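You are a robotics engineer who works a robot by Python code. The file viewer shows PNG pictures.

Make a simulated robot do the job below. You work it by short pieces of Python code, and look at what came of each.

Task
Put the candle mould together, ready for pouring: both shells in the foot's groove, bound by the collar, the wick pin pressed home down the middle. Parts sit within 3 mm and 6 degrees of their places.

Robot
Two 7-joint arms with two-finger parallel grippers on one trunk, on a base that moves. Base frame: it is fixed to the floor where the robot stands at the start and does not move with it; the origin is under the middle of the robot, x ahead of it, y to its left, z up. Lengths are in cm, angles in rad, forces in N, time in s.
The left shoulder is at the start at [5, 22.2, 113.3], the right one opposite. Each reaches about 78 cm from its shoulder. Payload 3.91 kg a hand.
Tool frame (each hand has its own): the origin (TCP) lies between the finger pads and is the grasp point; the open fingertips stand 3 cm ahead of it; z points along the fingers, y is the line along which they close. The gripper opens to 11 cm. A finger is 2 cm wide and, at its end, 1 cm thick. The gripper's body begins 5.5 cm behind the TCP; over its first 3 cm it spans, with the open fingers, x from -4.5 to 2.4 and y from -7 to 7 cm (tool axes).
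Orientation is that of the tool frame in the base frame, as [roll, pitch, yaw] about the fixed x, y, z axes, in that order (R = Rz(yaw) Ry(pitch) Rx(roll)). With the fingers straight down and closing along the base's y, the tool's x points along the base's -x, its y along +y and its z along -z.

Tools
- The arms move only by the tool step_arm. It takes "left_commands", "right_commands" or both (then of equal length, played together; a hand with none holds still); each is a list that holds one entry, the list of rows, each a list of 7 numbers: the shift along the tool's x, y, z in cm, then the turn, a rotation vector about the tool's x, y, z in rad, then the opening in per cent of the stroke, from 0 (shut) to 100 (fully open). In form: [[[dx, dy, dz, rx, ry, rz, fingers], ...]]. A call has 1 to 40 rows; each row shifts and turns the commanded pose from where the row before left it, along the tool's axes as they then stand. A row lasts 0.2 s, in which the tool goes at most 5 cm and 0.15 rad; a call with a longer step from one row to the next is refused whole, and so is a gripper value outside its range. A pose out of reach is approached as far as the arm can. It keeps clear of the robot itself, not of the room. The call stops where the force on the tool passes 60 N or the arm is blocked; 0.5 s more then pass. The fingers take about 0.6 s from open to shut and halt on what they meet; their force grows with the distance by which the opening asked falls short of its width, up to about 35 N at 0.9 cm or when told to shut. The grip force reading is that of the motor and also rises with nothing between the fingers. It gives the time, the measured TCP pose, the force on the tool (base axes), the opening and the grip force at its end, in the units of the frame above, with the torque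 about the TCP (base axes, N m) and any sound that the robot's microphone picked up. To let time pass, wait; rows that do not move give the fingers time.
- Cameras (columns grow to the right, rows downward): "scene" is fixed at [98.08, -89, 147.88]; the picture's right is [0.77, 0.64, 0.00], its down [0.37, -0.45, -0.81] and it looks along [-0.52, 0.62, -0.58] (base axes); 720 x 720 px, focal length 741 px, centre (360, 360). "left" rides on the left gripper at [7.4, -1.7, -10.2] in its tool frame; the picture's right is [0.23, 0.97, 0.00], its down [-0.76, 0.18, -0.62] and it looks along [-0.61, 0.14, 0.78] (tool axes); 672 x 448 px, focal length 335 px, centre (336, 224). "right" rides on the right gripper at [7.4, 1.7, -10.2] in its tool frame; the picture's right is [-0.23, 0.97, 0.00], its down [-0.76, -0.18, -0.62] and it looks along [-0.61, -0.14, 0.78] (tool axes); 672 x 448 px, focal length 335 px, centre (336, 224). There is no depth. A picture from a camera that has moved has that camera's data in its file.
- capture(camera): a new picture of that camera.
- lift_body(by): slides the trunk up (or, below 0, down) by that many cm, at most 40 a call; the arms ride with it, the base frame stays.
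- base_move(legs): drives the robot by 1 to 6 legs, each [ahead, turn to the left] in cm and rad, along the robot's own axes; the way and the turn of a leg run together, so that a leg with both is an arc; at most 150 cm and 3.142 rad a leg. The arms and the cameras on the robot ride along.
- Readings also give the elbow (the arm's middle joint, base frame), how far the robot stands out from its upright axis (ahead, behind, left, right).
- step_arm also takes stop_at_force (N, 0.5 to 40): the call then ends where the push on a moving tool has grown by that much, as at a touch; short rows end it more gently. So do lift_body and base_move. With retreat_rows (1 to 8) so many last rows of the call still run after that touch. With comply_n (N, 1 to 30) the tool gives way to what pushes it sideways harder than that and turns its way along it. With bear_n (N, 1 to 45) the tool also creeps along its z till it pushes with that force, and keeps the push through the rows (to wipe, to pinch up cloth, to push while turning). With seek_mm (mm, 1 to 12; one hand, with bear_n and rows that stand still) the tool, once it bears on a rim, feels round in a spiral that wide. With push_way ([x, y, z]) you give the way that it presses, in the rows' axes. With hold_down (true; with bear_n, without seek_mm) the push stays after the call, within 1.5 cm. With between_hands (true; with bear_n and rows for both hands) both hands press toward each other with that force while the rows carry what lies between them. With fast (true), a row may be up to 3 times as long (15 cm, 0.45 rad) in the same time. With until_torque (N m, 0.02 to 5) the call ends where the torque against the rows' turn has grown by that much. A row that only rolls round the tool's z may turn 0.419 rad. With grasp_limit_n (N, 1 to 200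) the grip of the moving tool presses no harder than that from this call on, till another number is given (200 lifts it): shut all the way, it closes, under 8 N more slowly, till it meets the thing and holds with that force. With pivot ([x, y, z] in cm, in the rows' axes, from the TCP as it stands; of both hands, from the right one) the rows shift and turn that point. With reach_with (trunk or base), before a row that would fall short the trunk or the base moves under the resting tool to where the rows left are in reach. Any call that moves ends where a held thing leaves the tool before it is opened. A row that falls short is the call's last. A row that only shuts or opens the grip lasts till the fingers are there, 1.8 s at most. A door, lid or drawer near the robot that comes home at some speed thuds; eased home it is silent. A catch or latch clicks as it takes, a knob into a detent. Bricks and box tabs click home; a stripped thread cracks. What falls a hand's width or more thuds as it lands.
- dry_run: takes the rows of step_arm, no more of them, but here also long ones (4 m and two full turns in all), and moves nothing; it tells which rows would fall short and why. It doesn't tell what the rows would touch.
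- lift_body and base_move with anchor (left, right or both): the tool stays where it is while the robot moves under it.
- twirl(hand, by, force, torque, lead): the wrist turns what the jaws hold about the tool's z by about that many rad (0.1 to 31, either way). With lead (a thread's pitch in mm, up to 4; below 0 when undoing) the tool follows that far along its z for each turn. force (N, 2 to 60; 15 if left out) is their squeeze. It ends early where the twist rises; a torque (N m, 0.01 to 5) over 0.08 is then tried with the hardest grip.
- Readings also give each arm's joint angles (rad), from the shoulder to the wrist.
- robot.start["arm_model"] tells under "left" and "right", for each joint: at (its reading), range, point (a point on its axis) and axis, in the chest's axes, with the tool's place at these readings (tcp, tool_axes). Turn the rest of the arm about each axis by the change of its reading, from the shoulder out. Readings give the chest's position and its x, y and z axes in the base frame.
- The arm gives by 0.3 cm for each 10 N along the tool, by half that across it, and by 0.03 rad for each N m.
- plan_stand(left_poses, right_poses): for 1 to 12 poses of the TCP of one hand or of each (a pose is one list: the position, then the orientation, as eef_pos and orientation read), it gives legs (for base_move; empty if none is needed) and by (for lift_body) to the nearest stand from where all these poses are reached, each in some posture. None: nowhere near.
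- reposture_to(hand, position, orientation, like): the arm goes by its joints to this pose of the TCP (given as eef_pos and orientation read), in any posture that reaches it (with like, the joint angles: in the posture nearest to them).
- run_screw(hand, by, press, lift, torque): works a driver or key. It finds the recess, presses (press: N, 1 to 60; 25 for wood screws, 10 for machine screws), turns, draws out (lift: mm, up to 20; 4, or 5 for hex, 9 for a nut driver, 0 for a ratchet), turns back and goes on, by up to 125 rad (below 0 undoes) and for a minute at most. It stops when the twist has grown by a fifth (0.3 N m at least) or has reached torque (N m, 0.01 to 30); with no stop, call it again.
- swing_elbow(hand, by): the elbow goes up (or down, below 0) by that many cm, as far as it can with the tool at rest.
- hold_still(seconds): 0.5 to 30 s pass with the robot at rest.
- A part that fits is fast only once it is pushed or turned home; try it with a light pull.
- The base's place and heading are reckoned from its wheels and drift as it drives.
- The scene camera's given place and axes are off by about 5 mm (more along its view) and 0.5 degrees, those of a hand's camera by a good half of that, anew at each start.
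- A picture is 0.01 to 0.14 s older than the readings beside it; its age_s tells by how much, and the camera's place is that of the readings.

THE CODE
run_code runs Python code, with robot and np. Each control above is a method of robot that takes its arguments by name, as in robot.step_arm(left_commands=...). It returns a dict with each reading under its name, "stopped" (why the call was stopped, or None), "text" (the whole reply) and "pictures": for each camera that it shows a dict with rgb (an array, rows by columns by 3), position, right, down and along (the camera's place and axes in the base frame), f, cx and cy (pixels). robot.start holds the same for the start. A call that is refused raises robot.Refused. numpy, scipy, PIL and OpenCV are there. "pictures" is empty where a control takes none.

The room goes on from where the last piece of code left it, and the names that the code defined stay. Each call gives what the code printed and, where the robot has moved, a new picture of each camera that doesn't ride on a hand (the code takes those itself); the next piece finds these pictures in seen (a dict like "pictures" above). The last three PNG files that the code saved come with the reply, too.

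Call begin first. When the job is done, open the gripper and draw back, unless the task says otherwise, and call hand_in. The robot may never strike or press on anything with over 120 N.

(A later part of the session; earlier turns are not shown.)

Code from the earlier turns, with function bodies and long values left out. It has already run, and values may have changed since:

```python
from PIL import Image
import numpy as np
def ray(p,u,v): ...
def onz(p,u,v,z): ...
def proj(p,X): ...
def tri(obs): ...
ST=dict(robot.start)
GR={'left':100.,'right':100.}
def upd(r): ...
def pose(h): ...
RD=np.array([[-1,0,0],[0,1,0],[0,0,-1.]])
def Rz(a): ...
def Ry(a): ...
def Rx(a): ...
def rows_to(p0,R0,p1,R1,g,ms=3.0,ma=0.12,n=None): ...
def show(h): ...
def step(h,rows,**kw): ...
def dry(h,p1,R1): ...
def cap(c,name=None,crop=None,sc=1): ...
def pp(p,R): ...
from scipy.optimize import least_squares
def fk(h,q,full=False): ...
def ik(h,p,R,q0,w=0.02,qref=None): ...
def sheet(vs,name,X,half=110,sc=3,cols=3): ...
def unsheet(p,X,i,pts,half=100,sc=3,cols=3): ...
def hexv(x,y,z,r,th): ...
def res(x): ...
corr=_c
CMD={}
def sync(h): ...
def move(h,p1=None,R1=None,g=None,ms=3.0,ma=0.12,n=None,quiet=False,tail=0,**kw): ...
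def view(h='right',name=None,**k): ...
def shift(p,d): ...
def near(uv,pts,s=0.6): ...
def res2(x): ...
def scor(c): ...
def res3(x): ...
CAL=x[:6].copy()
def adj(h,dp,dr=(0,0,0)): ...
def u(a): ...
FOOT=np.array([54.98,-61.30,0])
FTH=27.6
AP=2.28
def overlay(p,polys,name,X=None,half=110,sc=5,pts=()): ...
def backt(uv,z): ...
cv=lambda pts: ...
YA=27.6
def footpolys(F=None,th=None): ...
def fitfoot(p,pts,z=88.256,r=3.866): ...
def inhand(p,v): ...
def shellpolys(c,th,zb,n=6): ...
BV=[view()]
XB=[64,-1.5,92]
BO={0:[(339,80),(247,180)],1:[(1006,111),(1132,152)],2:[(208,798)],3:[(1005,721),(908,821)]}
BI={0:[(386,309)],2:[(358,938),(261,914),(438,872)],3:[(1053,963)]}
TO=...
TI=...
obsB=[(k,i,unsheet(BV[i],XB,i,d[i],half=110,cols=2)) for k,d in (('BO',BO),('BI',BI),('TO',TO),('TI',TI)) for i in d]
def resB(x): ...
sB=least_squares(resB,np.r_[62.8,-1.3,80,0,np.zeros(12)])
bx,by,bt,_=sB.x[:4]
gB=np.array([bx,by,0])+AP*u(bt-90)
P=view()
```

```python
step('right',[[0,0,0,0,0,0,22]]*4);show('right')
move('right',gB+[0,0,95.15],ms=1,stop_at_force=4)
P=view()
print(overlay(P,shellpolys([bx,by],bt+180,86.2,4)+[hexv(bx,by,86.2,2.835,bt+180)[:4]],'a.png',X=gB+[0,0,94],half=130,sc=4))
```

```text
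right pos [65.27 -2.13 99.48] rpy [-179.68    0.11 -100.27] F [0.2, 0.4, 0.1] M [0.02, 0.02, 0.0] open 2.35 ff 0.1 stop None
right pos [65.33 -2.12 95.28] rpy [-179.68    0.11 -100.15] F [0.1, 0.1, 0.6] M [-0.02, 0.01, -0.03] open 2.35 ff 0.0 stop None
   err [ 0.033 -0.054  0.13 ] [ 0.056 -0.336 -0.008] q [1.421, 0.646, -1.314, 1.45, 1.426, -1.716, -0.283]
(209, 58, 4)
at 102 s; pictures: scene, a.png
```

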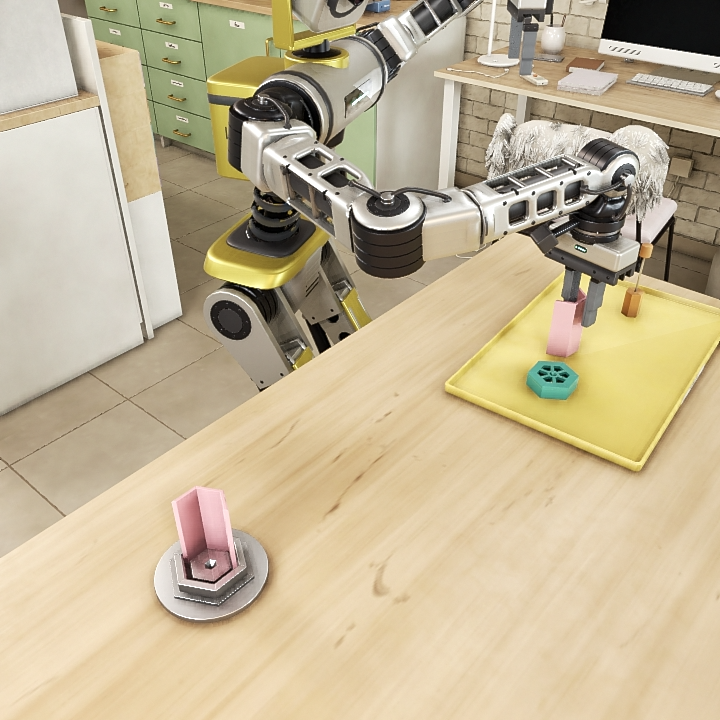

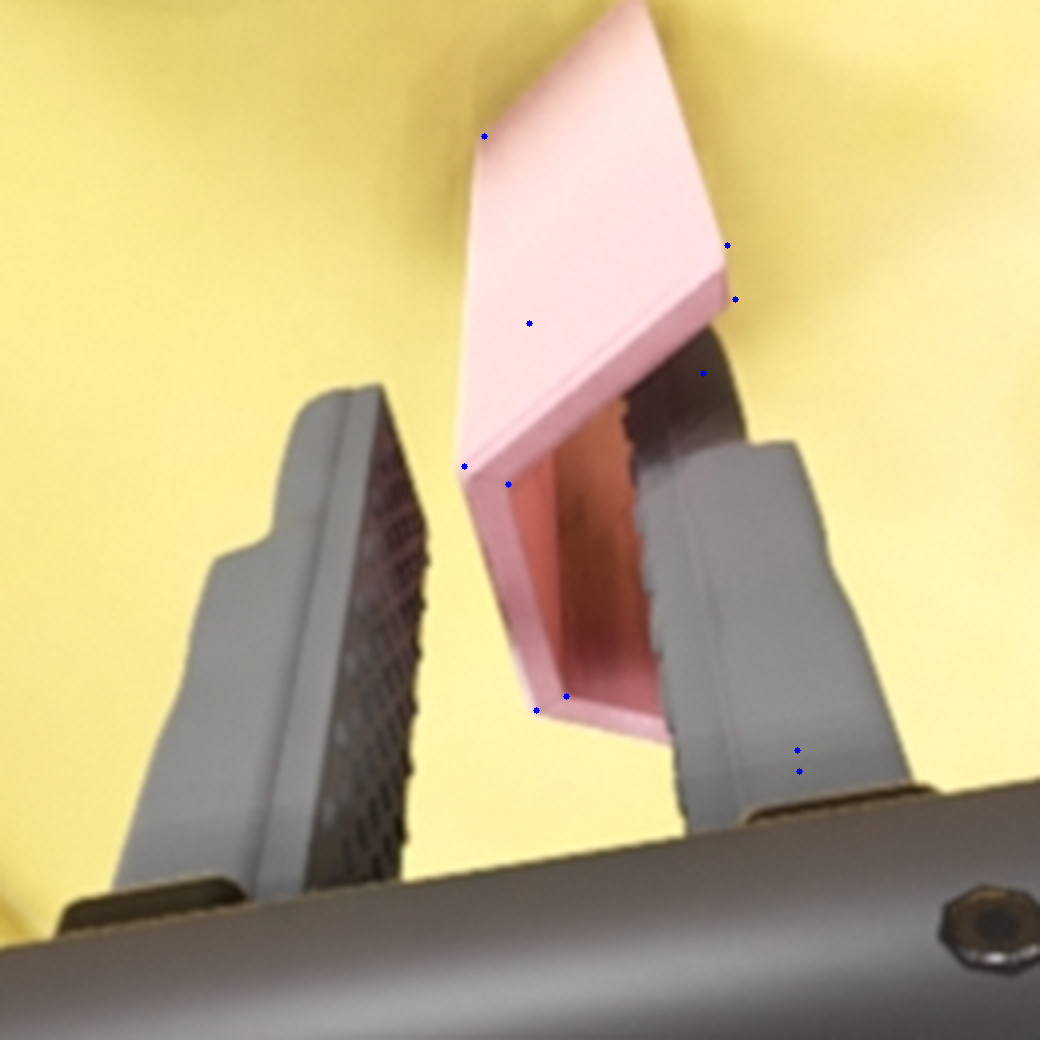

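```python
w=[backt(q,z) for q,z in zip(np.array([(458,468),(508,484),(566,696),(533,715)])/4+[209,58],(0.0,-0.1,-0.1,0.0))];print(w);w=np.mean(w,0);print(w)
adj('right',(0,0,0),(0.03,-0.2,0))
move('right',CMD['right'][0]+CMD['right'][1]@[np.clip(w[0],-.15,.15),np.clip(w[1],-.15,.15),0],Rz(bt)@RD,quiet=True)
step('right',[[0,0,0,0,0,0,g] for g in (17,13,9,6,3,0,0,0)],grasp_limit_n=25);GR['right']=0;show('right')
P1=view()
move('right',CMD['right'][0]+[0,0,3],ms=0.7)
P2=view()
for p,n in((P1,'a.png'),(P2,'b.png')): Image.fromarray(p['rgb']).crop((220,30,480,290)).resize((1040,1040),Image.LANCZOS).save(n)
```

```text
[array([ 1.463, -0.223,  0.   ]), array([ 1.27 ,  0.169, -0.1  ]), array([-1.142,  0.176, -0.1  ]), array([-1.388, -0.202,  0.   ])]
[ 0.051 -0.02  -0.05 ]
right pos [65.23 -2.11 95.1 ] rpy [ 179.97   -0.34 -100.15] F [0.0, -0.6, 0.9] M [-0.01, 0.03, 0.0] open 0.35 ff 21.8 stop None
right pos [65.28 -2.19 98.07] rpy [ 179.97   -0.23 -100.15] F [0.0, -0.8, -0.5] M [0.02, 0.03, 0.05] open 0.35 ff 21.4 stop None
   err [-0.027 -0.071 -0.08 ] [-0.22   0.074 -0.008] q [1.47, 0.635, -1.288, 1.433, 1.457, -1.782, -0.286]
at 107 s; pictures: scene, a.png, b.png
```

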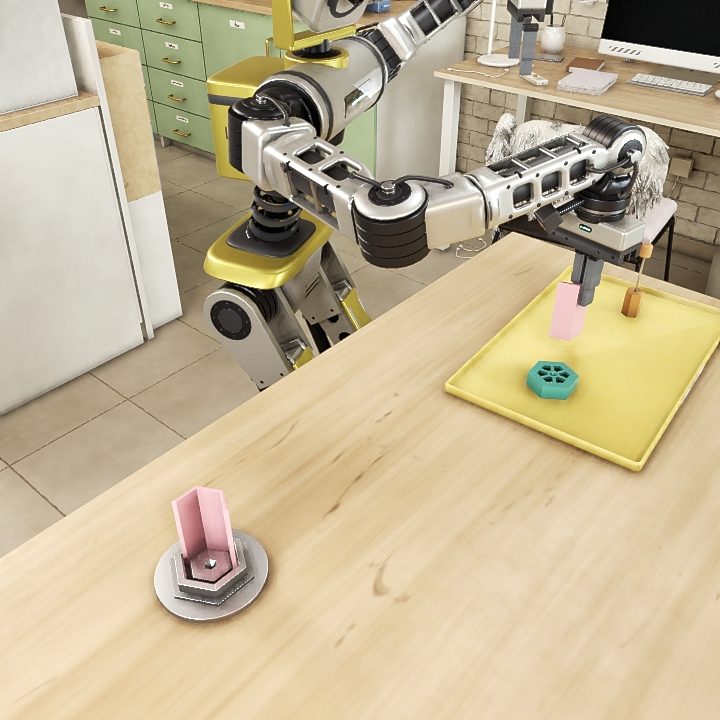

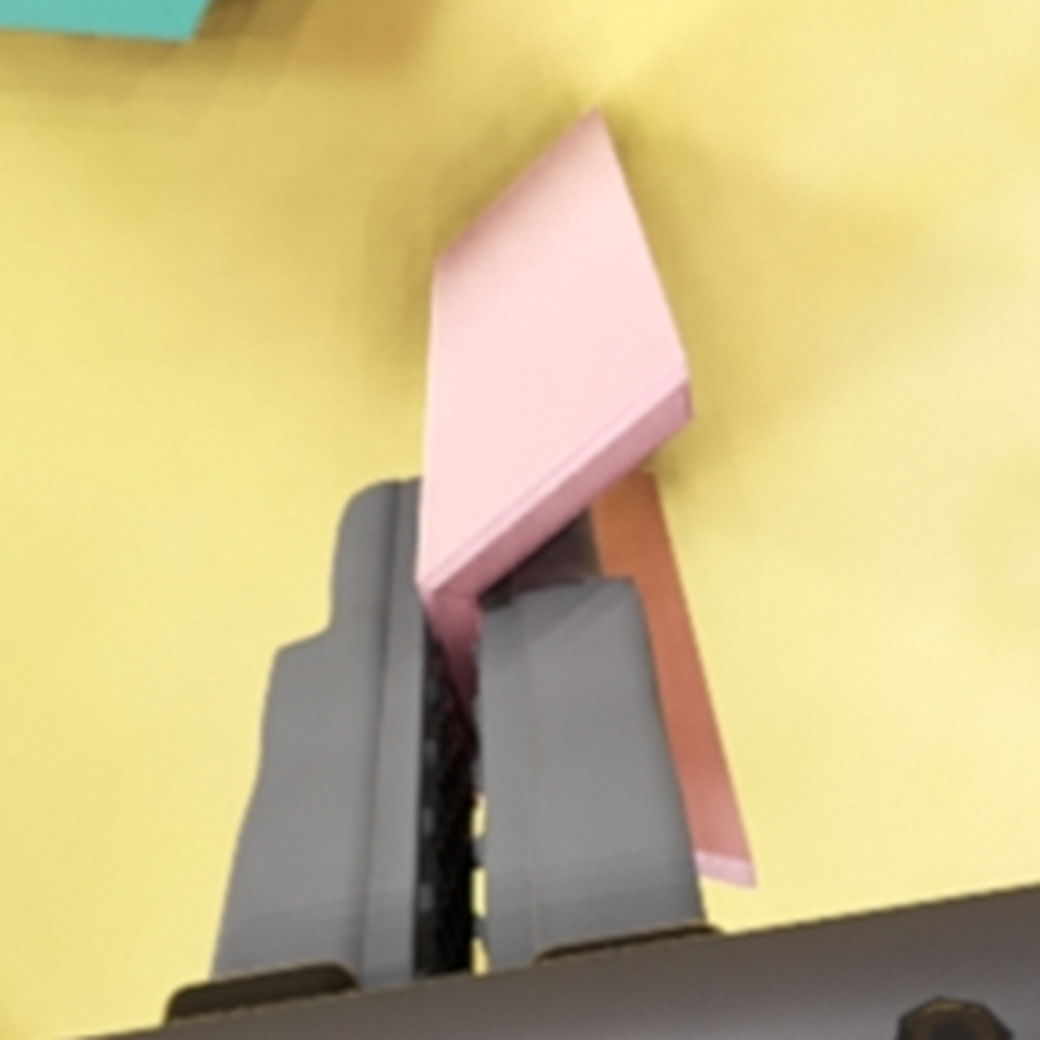

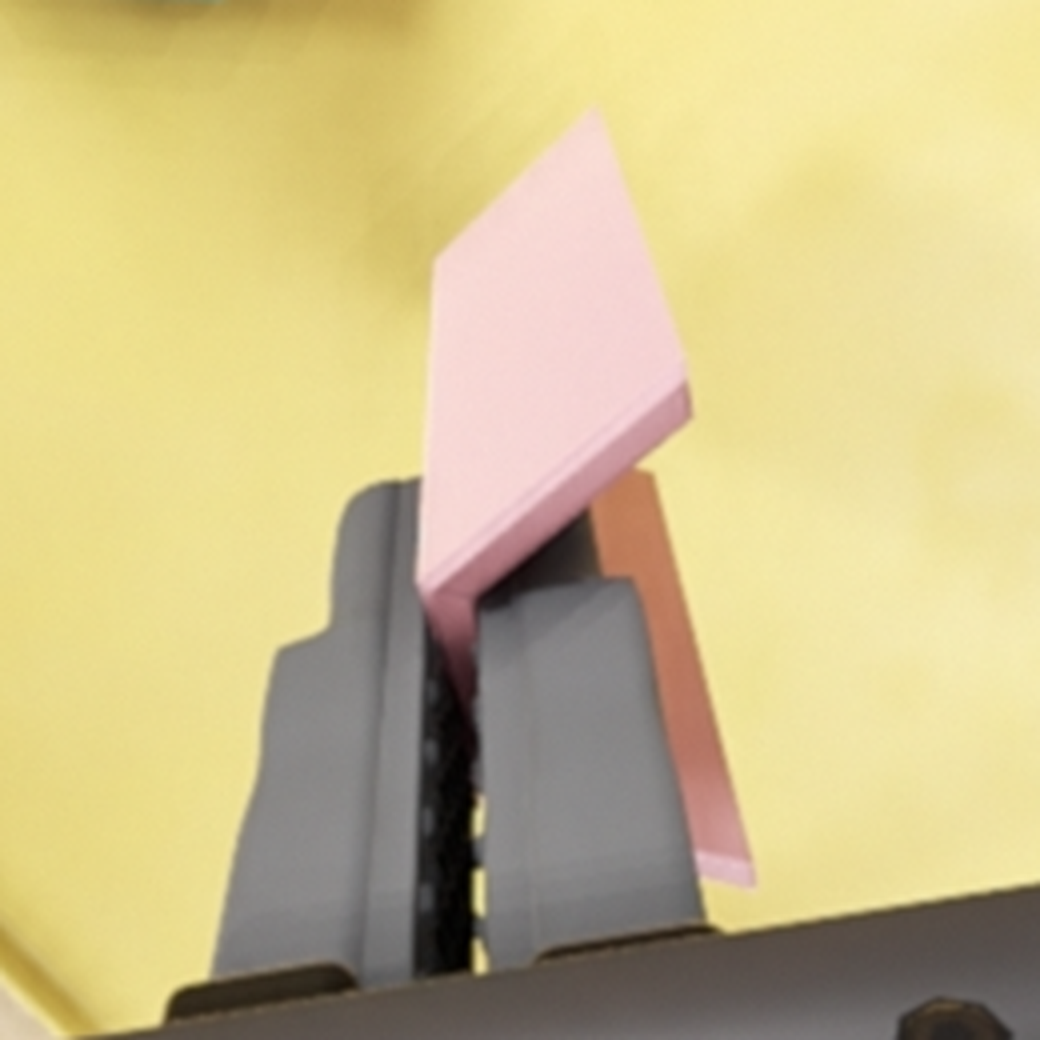

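```python
cv=lambda pts:np.array(pts)/4+[220,30]
print('bottom',[backt(q,8.92) for q in cv([(598,104),(435,261)])])
print('top',[backt(q,-0.06) for q in cv([(686,364),(416,582),(757,888)])],[backt(q,-0.17) for q in cv([(693,414),(473,598),(751,862)])])
pB=FOOT+AP*u(YA-90)
move('right',[65.3,-3,102],quiet=True)
dry('right',[62,-40,106.8],Rz(45)@RD)
move('right',[62,-40,106.8],Rz(45)@RD,ms=2.5)
dry('right',pB+0.6*u(YA-90)+[0,0,106.8],Rz(YA)@RD)
```

```text
bottom [array([2.782, 2.302, 8.92 ]), array([ 1.342, -0.222,  8.92 ])]
top [array([ 2.841,  2.274, -0.06 ]), array([ 1.473, -0.201, -0.06 ]), array([-2.752,  2.275, -0.06 ])] [array([ 2.481,  2.267, -0.17 ]), array([ 1.274,  0.249, -0.17 ]), array([-2.279,  2.243, -0.17 ])]
every row is in reach
right pos [ 61.96 -40.1  106.92] rpy [ 179.91   -0.11 -135.1 ] F [-0.8, 0.2, -0.8] M [-0.01, -0.01, -0.03] open 0.35 ff 21.3 stop None
   err [-0.04 -0.1   0.12] [-0.016  0.146 -0.104] q [1.508, 1.475, -1.096, 1.443, 1.51, -1.981, -0.497]
every row is in reach
at 111 s; pictures: scene
```

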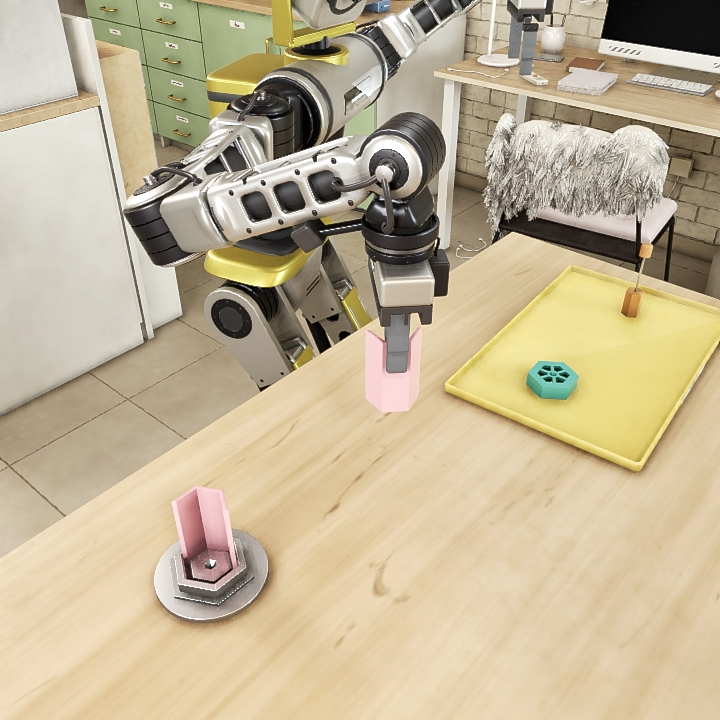

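```python
RB=Rz(YA)@RD@Ry(0.35)
SHB=np.array([-0.05,2.28,8.92])
def tcp_for(c,R,v): return np.array(c)-R@v
move('right',tcp_for(FOOT+0.6*u(YA-90)+[0,0,97.8],RB,SHB),RB,ms=2)
P=view();print(overlay(P,footpolys()[:1]+shellpolys(FOOT,FTH,87.1,4),'a.png',half=110,sc=5))
Sx=cap('scene','b.png',crop=(140,400,290,630),sc=5)
```

```text
right pos [ 56.36 -63.88 106.71] rpy [-179.97   -0.23 -152.52] F [0.2, 0.7, -0.2] M [0.04, -0.01, 0.0] open 0.35 ff 22.3 stop None
   err [ 0.042 -0.03  -0.01 ] [ 0.026 -0.123 -0.121] q [1.702, 1.431, -0.902, 0.541, 0.853, -1.967, -1.182]
(278, -31, 5)
at 115 s; pictures: scene, a.png, b.png
```

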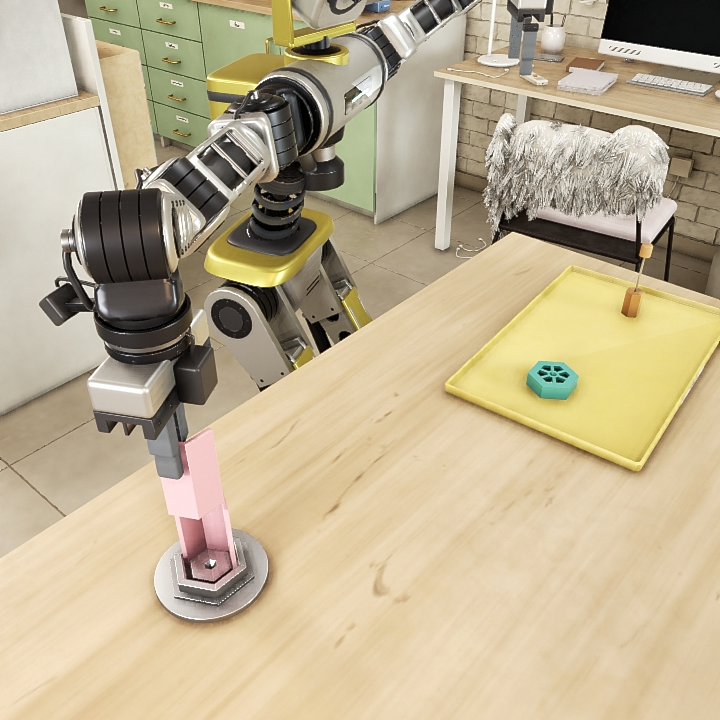

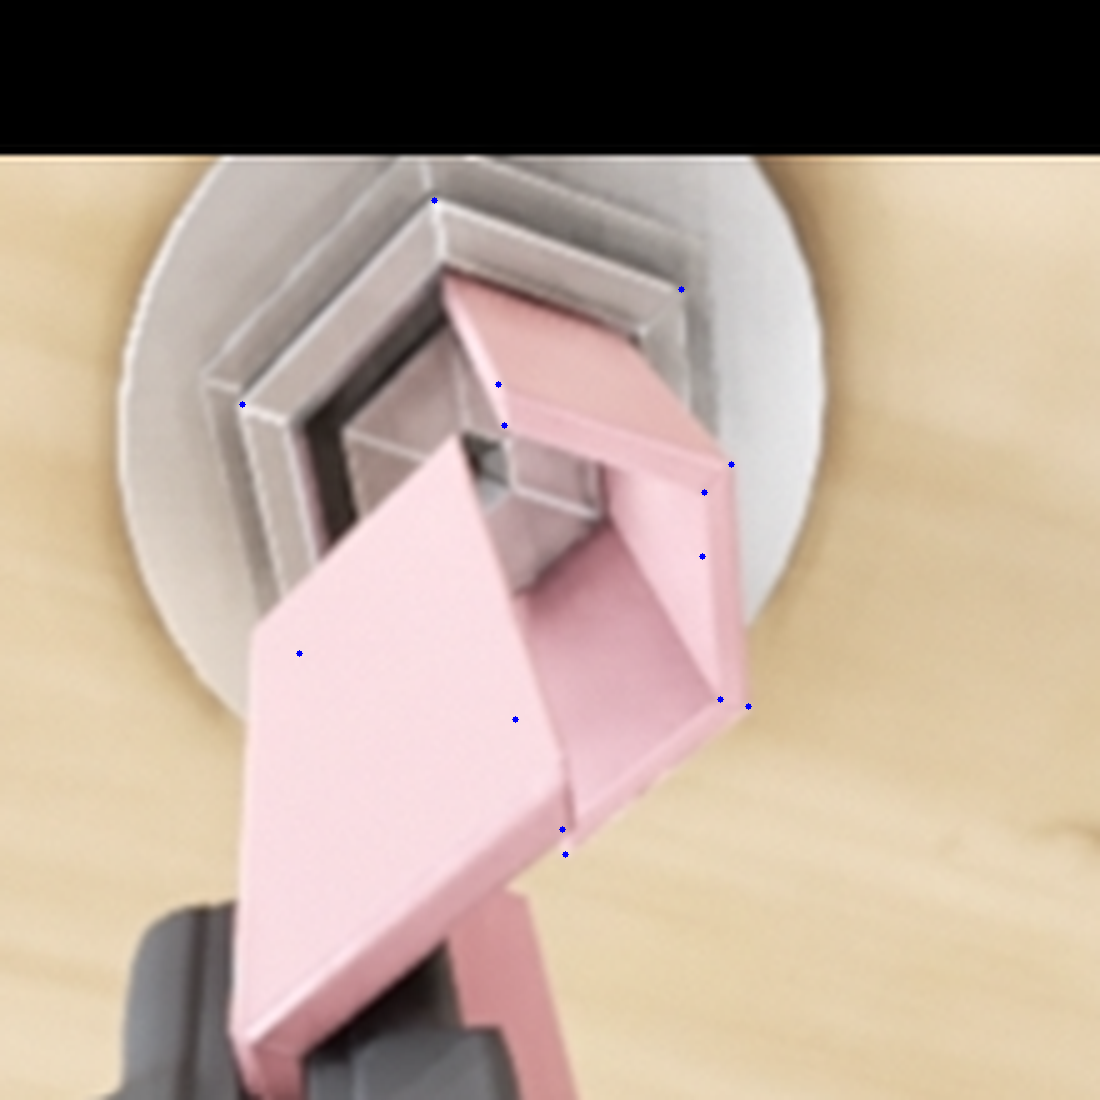

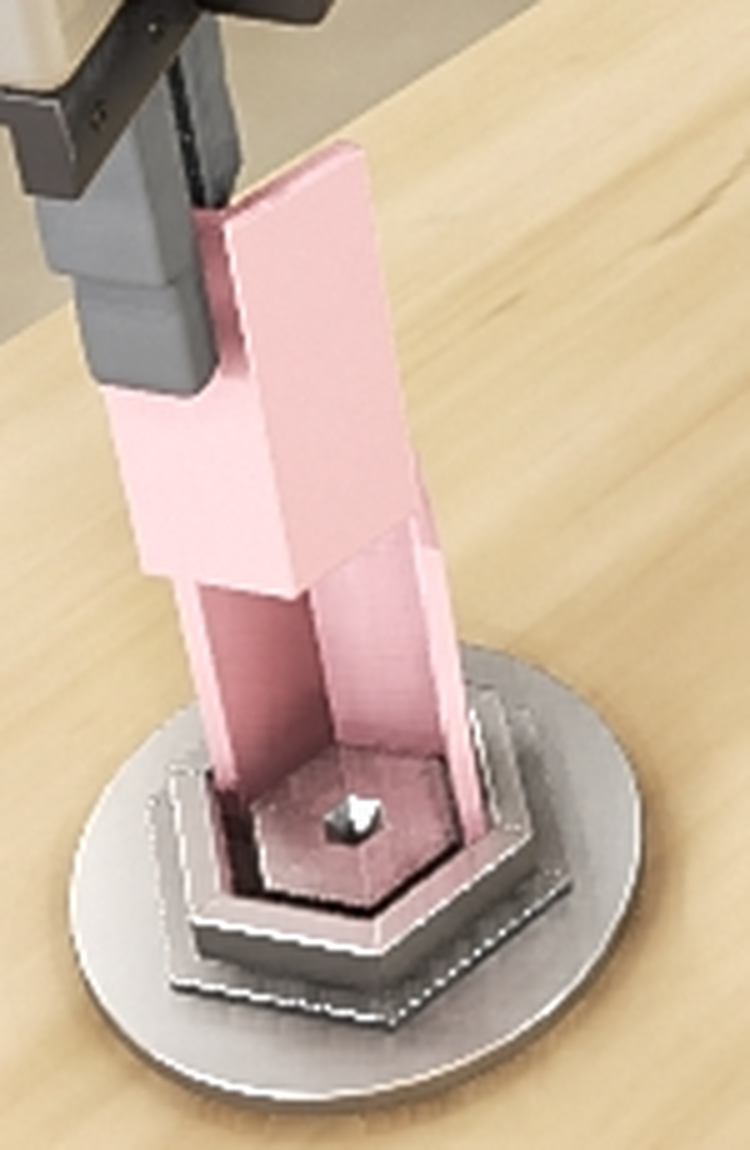

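```python
print(ST['right_elbow'])
r=move('right',tcp_for(FOOT+0.55*u(YA-90)+[0,0,88.8],RB,SHB),RB,ms=0.7,stop_at_force=4)
if not r['stopped']: move('right',tcp_for(FOOT+0.2*u(YA-90)+[0,0,88.65],RB,SHB),RB,ms=0.15,stop_at_force=4)
print(ST['right_elbow'])
P=view();o=overlay(P,footpolys()[:1]+shellpolys(FOOT,FTH,87.1,4),'a.png',half=110,sc=5);print(o)
Sx=cap('scene','b.png',crop=(150,470,280,630),sc=7)
```

```text
[36.37, -45.09, 115.83]
right pos [ 56.04 -63.91  97.69] rpy [-179.97   -0.4  -152.52] F [0.3, 0.1, 1.0] M [-0.02, -0.03, -0.01] open 0.35 ff 21.0 stop None
   err [-0.255 -0.104 -0.03 ] [-0.054  0.03  -0.121] q [1.243, 1.599, -1.121, 0.719, 1.478, -1.662, -1.028]
right pos [ 56.01 -63.63  97.51] rpy [ 179.97   -0.17 -152.52] F [0.0, -0.3, -0.4] M [0.0, -0.02, -0.02] open 0.35 ff 21.6 stop None
   err [-0.123 -0.134 -0.06 ] [ 0.112 -0.142 -0.122] q [1.232, 1.614, -1.134, 0.754, 1.504, -1.651, -1.009]
[32.34, -47.44, 114.57]
(295, 26, 5)
at 120 s; pictures: scene, a.png, b.png
```

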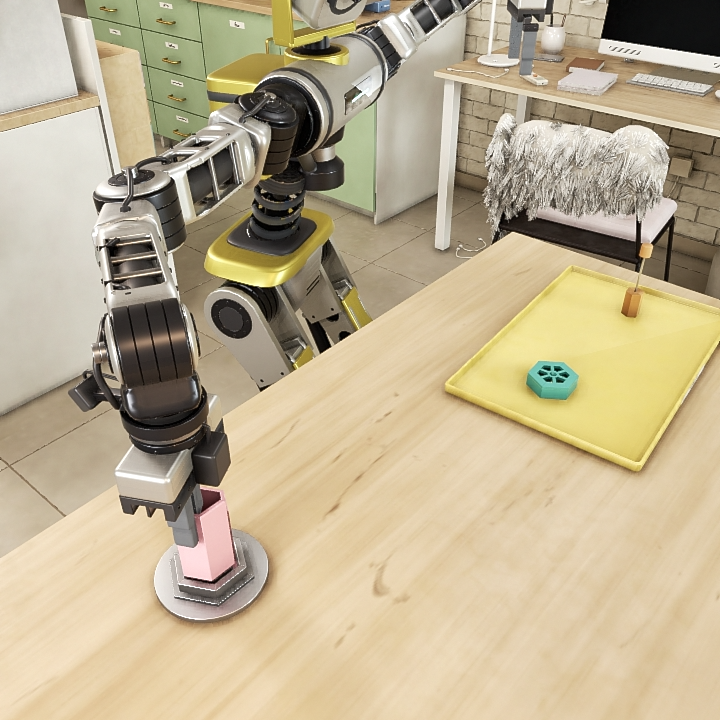

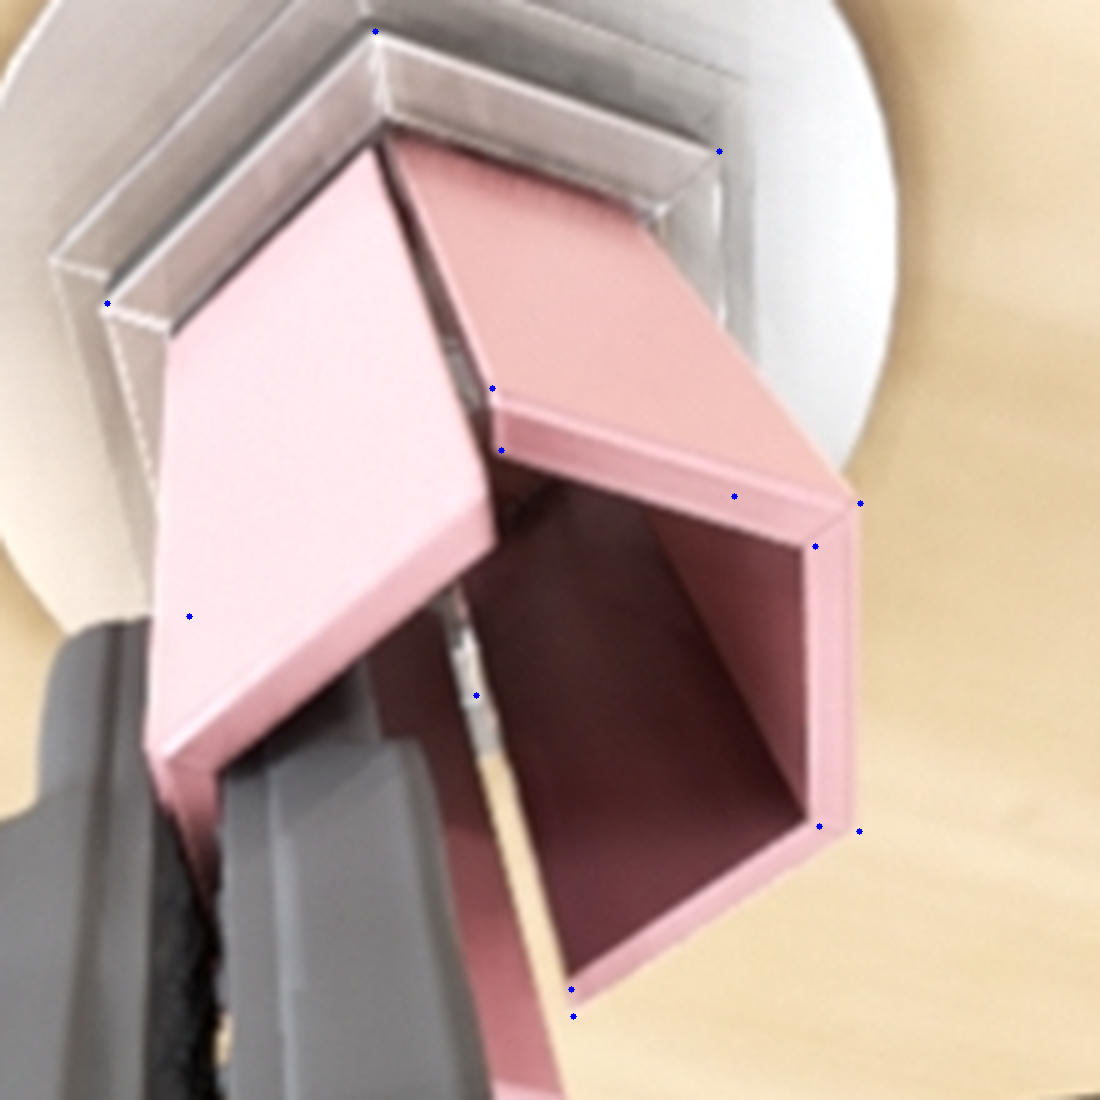

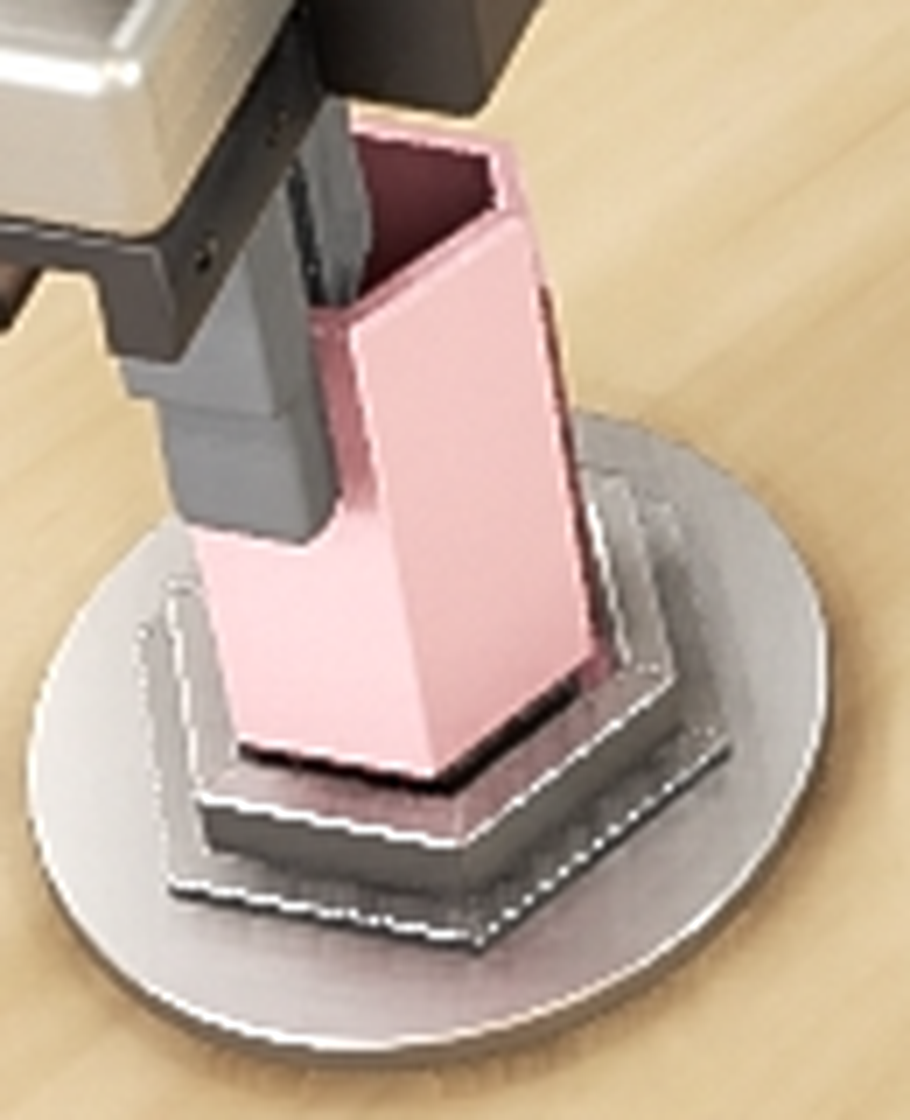

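```python
ff,e=fitfoot(P,np.array([(376,38),(718,156),(104,311)])/5+o[:2]);print(ff,e)
c=inhand(P,SHB);d=np.r_[ff[:2]-c[:2],0];print(c,d,'in tool',P['tR'].T@d)
d=d+0.03*u(YA-90)
if np.linalg.norm(d)<0.45:
    move('right',CMD['right'][0]+d,ms=0.1,stop_at_force=4)
P=view();o=overlay(P,footpolys()[:1]+shellpolys(FOOT,FTH,87.1,4),'a.png',half=110,sc=5);print(o)
Sx=cap('scene','b.png',crop=(150,470,280,630),sc=7)
```

```text
[ 55.03  -61.296  27.709   0.038] 0.2906611462560112
[ 55.017 -61.576  88.65 ] [0.013 0.28  0.   ] in tool [-0.141  0.242 -0.001]
right pos [ 56.12 -63.32  97.52] rpy [-180.02   -0.4  -152.52] F [0.3, -0.2, -1.4] M [0.02, 0.0, 0.02] open 0.35 ff 21.5 stop None
   err [-0.04  -0.077 -0.05 ] [-0.003  0.056 -0.122] q [1.227, 1.623, -1.141, 0.777, 1.517, -1.648, -0.993]
(290, 24, 5)
at 122 s; pictures: scene, a.png, b.png
```

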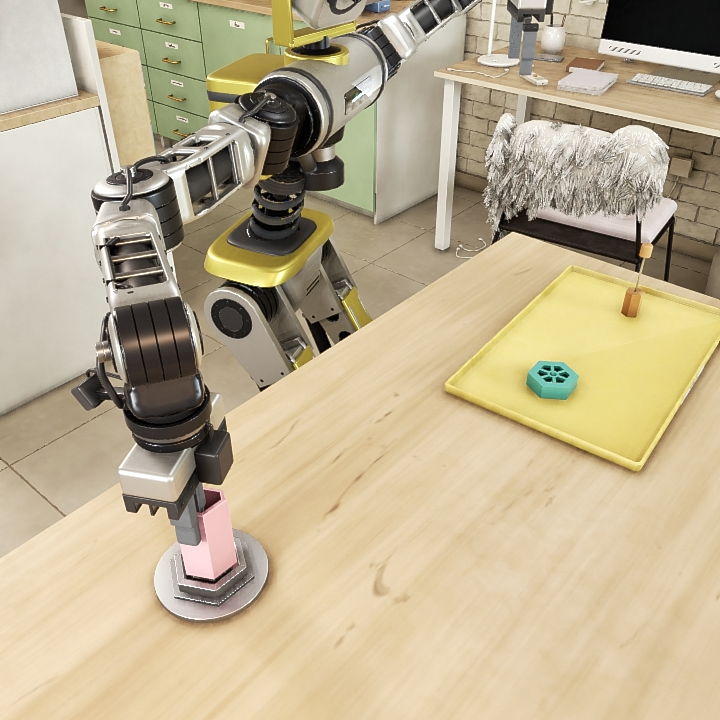

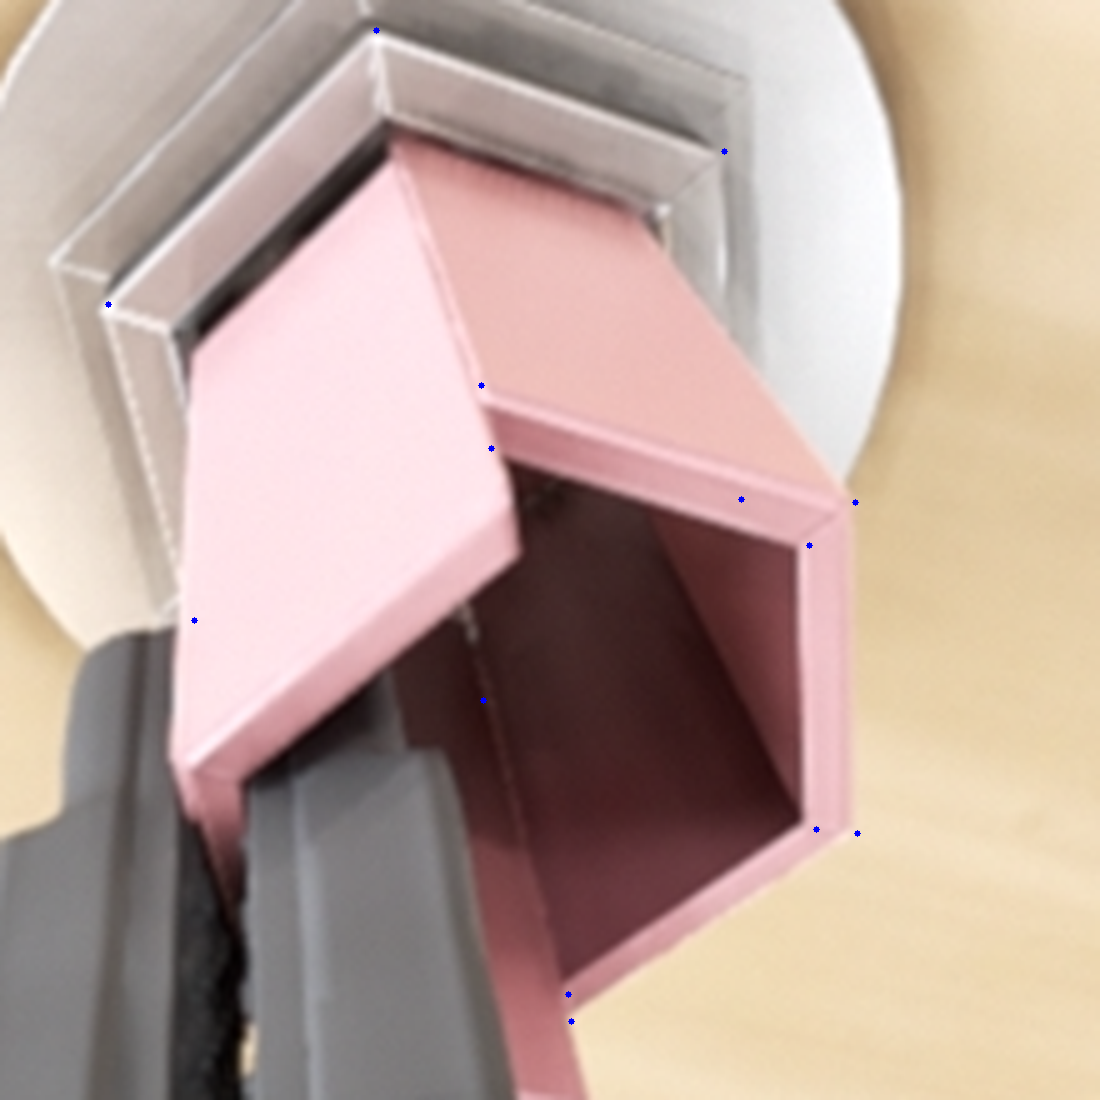

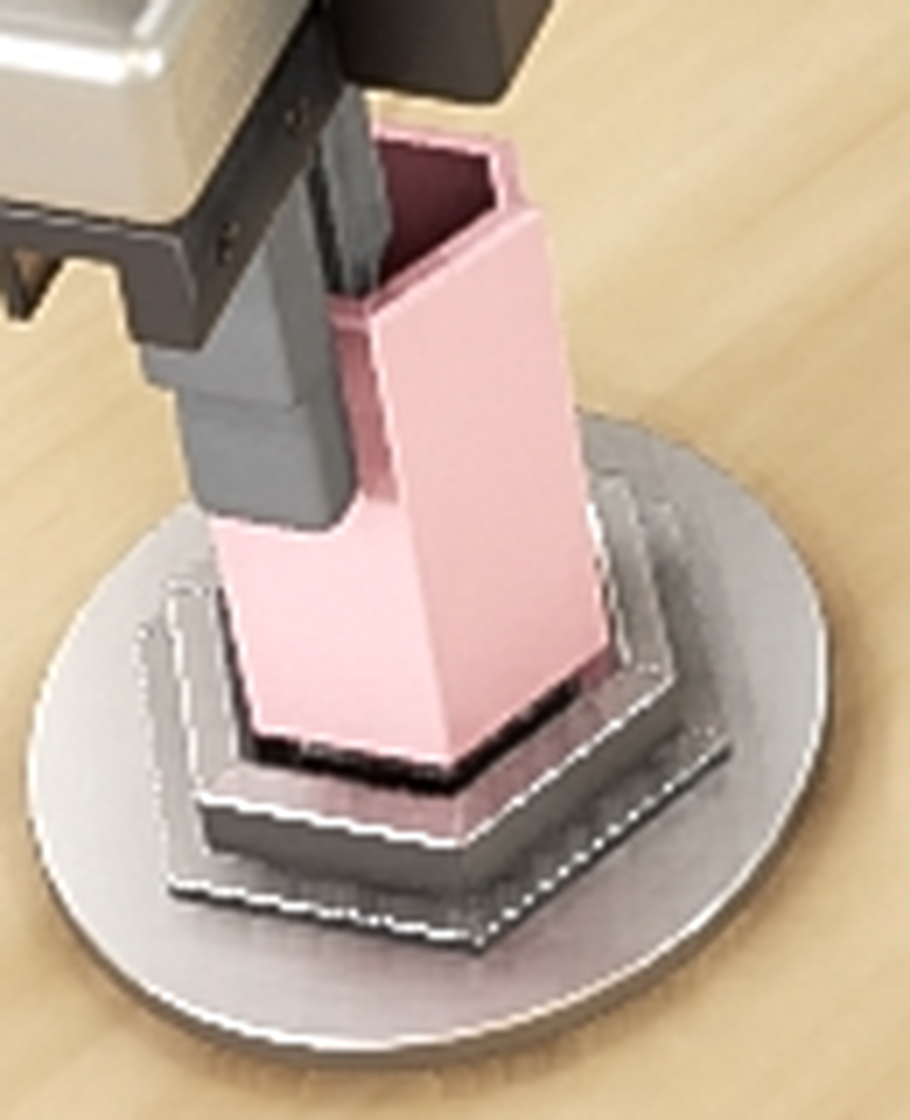

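```python
r=move('right',CMD['right'][0]+[0,0,-2.2]+0.02*u(YA-90),ms=0.15,stop_at_force=5)
if ST['right_eef_pos'][2]<96.3:
    r=step('right',[[0,0,0,0,0,0,0]]*8,bear_n=8);show('right')
P=view();o=overlay(P,footpolys()[:1]+shellpolys(FOOT,FTH,87.1,4),'a.png',half=110,sc=5);print(o)
Sx=cap('scene','b.png',crop=(150,470,280,630),sc=7)
```

```text
RESYNC [-0.019  0.02   0.65 ]
right pos [ 56.15 -63.24  96.02] rpy [-179.97   -0.34 -152.46] F [-0.4, -0.5, 0.0] M [0.0, -0.02, -0.02] open 0.35 ff 21.1 stop stopped in row 13 (right hand): the force on the tool changed by as much as was asked; the commanded pose now lies on the row's line, as far along as the tool got
   err [-0.019  0.02   0.65 ] [-0.027 -0.021 -0.064] q [1.19, 1.628, -1.189, 0.78, 1.58, -1.59, -0.991]
right pos [ 56.14 -63.22  96.02] rpy [-179.85   -0.34 -152.58] F [1.3, -1.1, 7.8] M [0.0, 0.03, 0.02] open 0.35 ff 21.4 stop None
(293, 38, 5)
at 127 s; pictures: scene, a.png, b.png
```

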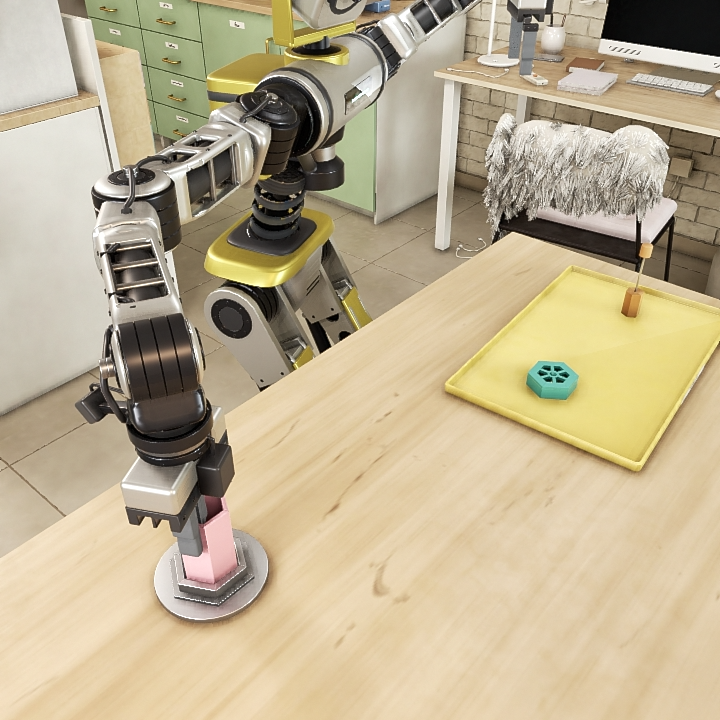

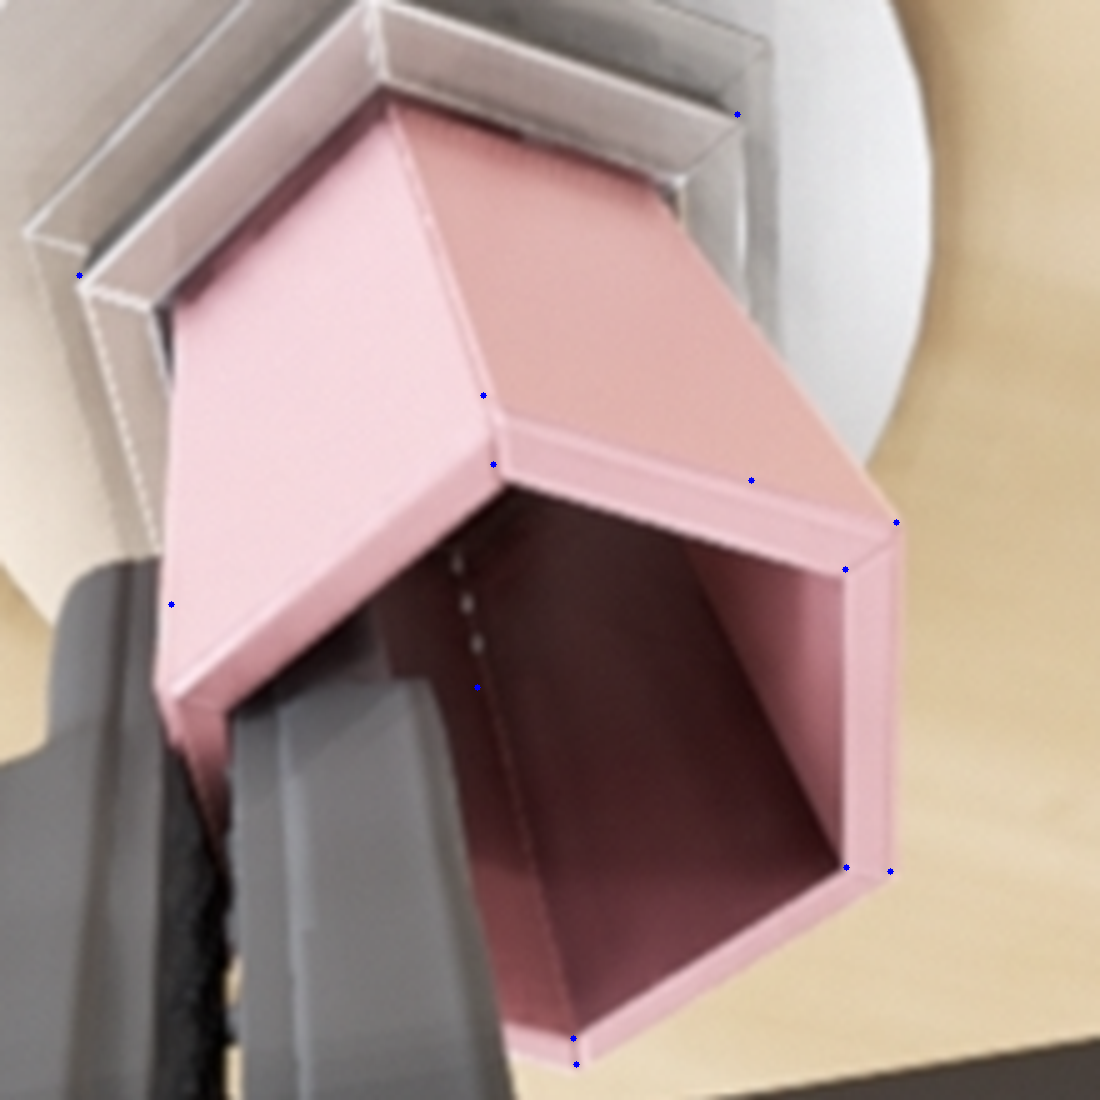

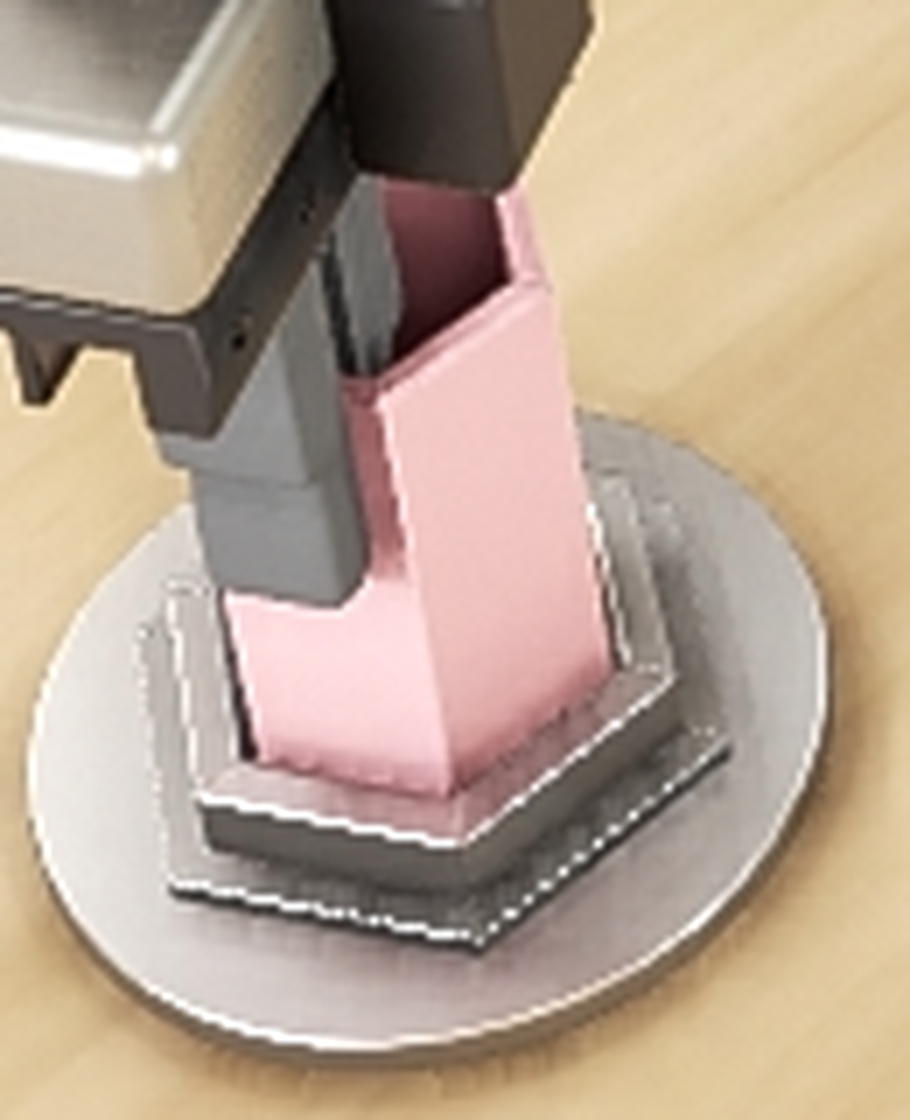

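```python
step('right',[[0,0,-0.1,0,0,0,0],[0,0,-0.12,0,0,0,0],[0,0,0,0,0,0,0]]);show('right')
step('right',[[0,0,0,0,0,0,g] for g in (4,8,12,15,15,15)]);GR['right']=15;show('right')
sync('right')
move('right',CMD['right'][0]+[0,0,5.5],ms=1)
move('right',FOOT+[0,0,101.5],Rz(YA)@RD,g=100,tail=3)
MV=[view()];print(overlay(MV[0],footpolys()[:1]+shellpolys(FOOT,FTH,87.1),'a.png',half=110,sc=5))
move('right',None,Rz(YA-90)@RD,ma=0.14)
MV.append(view());print(overlay(MV[1],footpolys()[:1]+shellpolys(FOOT,FTH,87.1),'b.png',half=110,sc=5))
```

```text
right pos [ 56.13 -63.22  96.02] rpy [ 179.91   -0.29 -152.41] F [0.0, 0.2, 3.2] M [0.03, -0.05, -0.01] open 0.35 ff 21.7 stop None
right pos [ 56.08 -63.41  95.92] rpy [ 179.91   -0.29 -152.41] F [-0.7, -0.8, 0.2] M [0.02, 0.02, 0.01] open 1.67 ff 0.1 stop None
right pos [ 56.12 -63.11 101.5 ] rpy [ 179.91   -0.17 -152.41] F [-0.4, 0.6, -0.4] M [-0.03, 0.03, 0.03] open 1.67 ff 0.0 stop None
   err [0.04 0.3  0.08] [ 0.053 -0.102 -0.   ] q [1.3, 1.59, -0.979, 0.745, 1.332, -1.792, -1.018]
right pos [ 55.02 -61.14 101.43] rpy [-179.68    0.   -152.46] F [0.4, 0.2, -0.5] M [0.01, 0.01, 0.01] open 10.98 ff 0.1 stop None
   err [ 0.04  0.16 -0.07] [-0.284 -0.148 -0.064] q [1.246, 1.716, -1.068, 0.977, 1.503, -1.744, -0.88]
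(225, 11, 5)
right pos [ 55.01 -61.19 101.49] rpy [179.97   0.06 117.57] F [0.1, 0.6, 0.6] M [-0.02, -0.02, -0.02] open 10.98 ff 0.0 stop None
   err [ 0.03  0.11 -0.01] [-0.035 -0.057 -0.029] q [1.21, 1.714, -1.042, 0.967, 1.513, -1.742, 0.682]
(226, 15, 5)
at 136 s; pictures: scene, a.png, b.png
```

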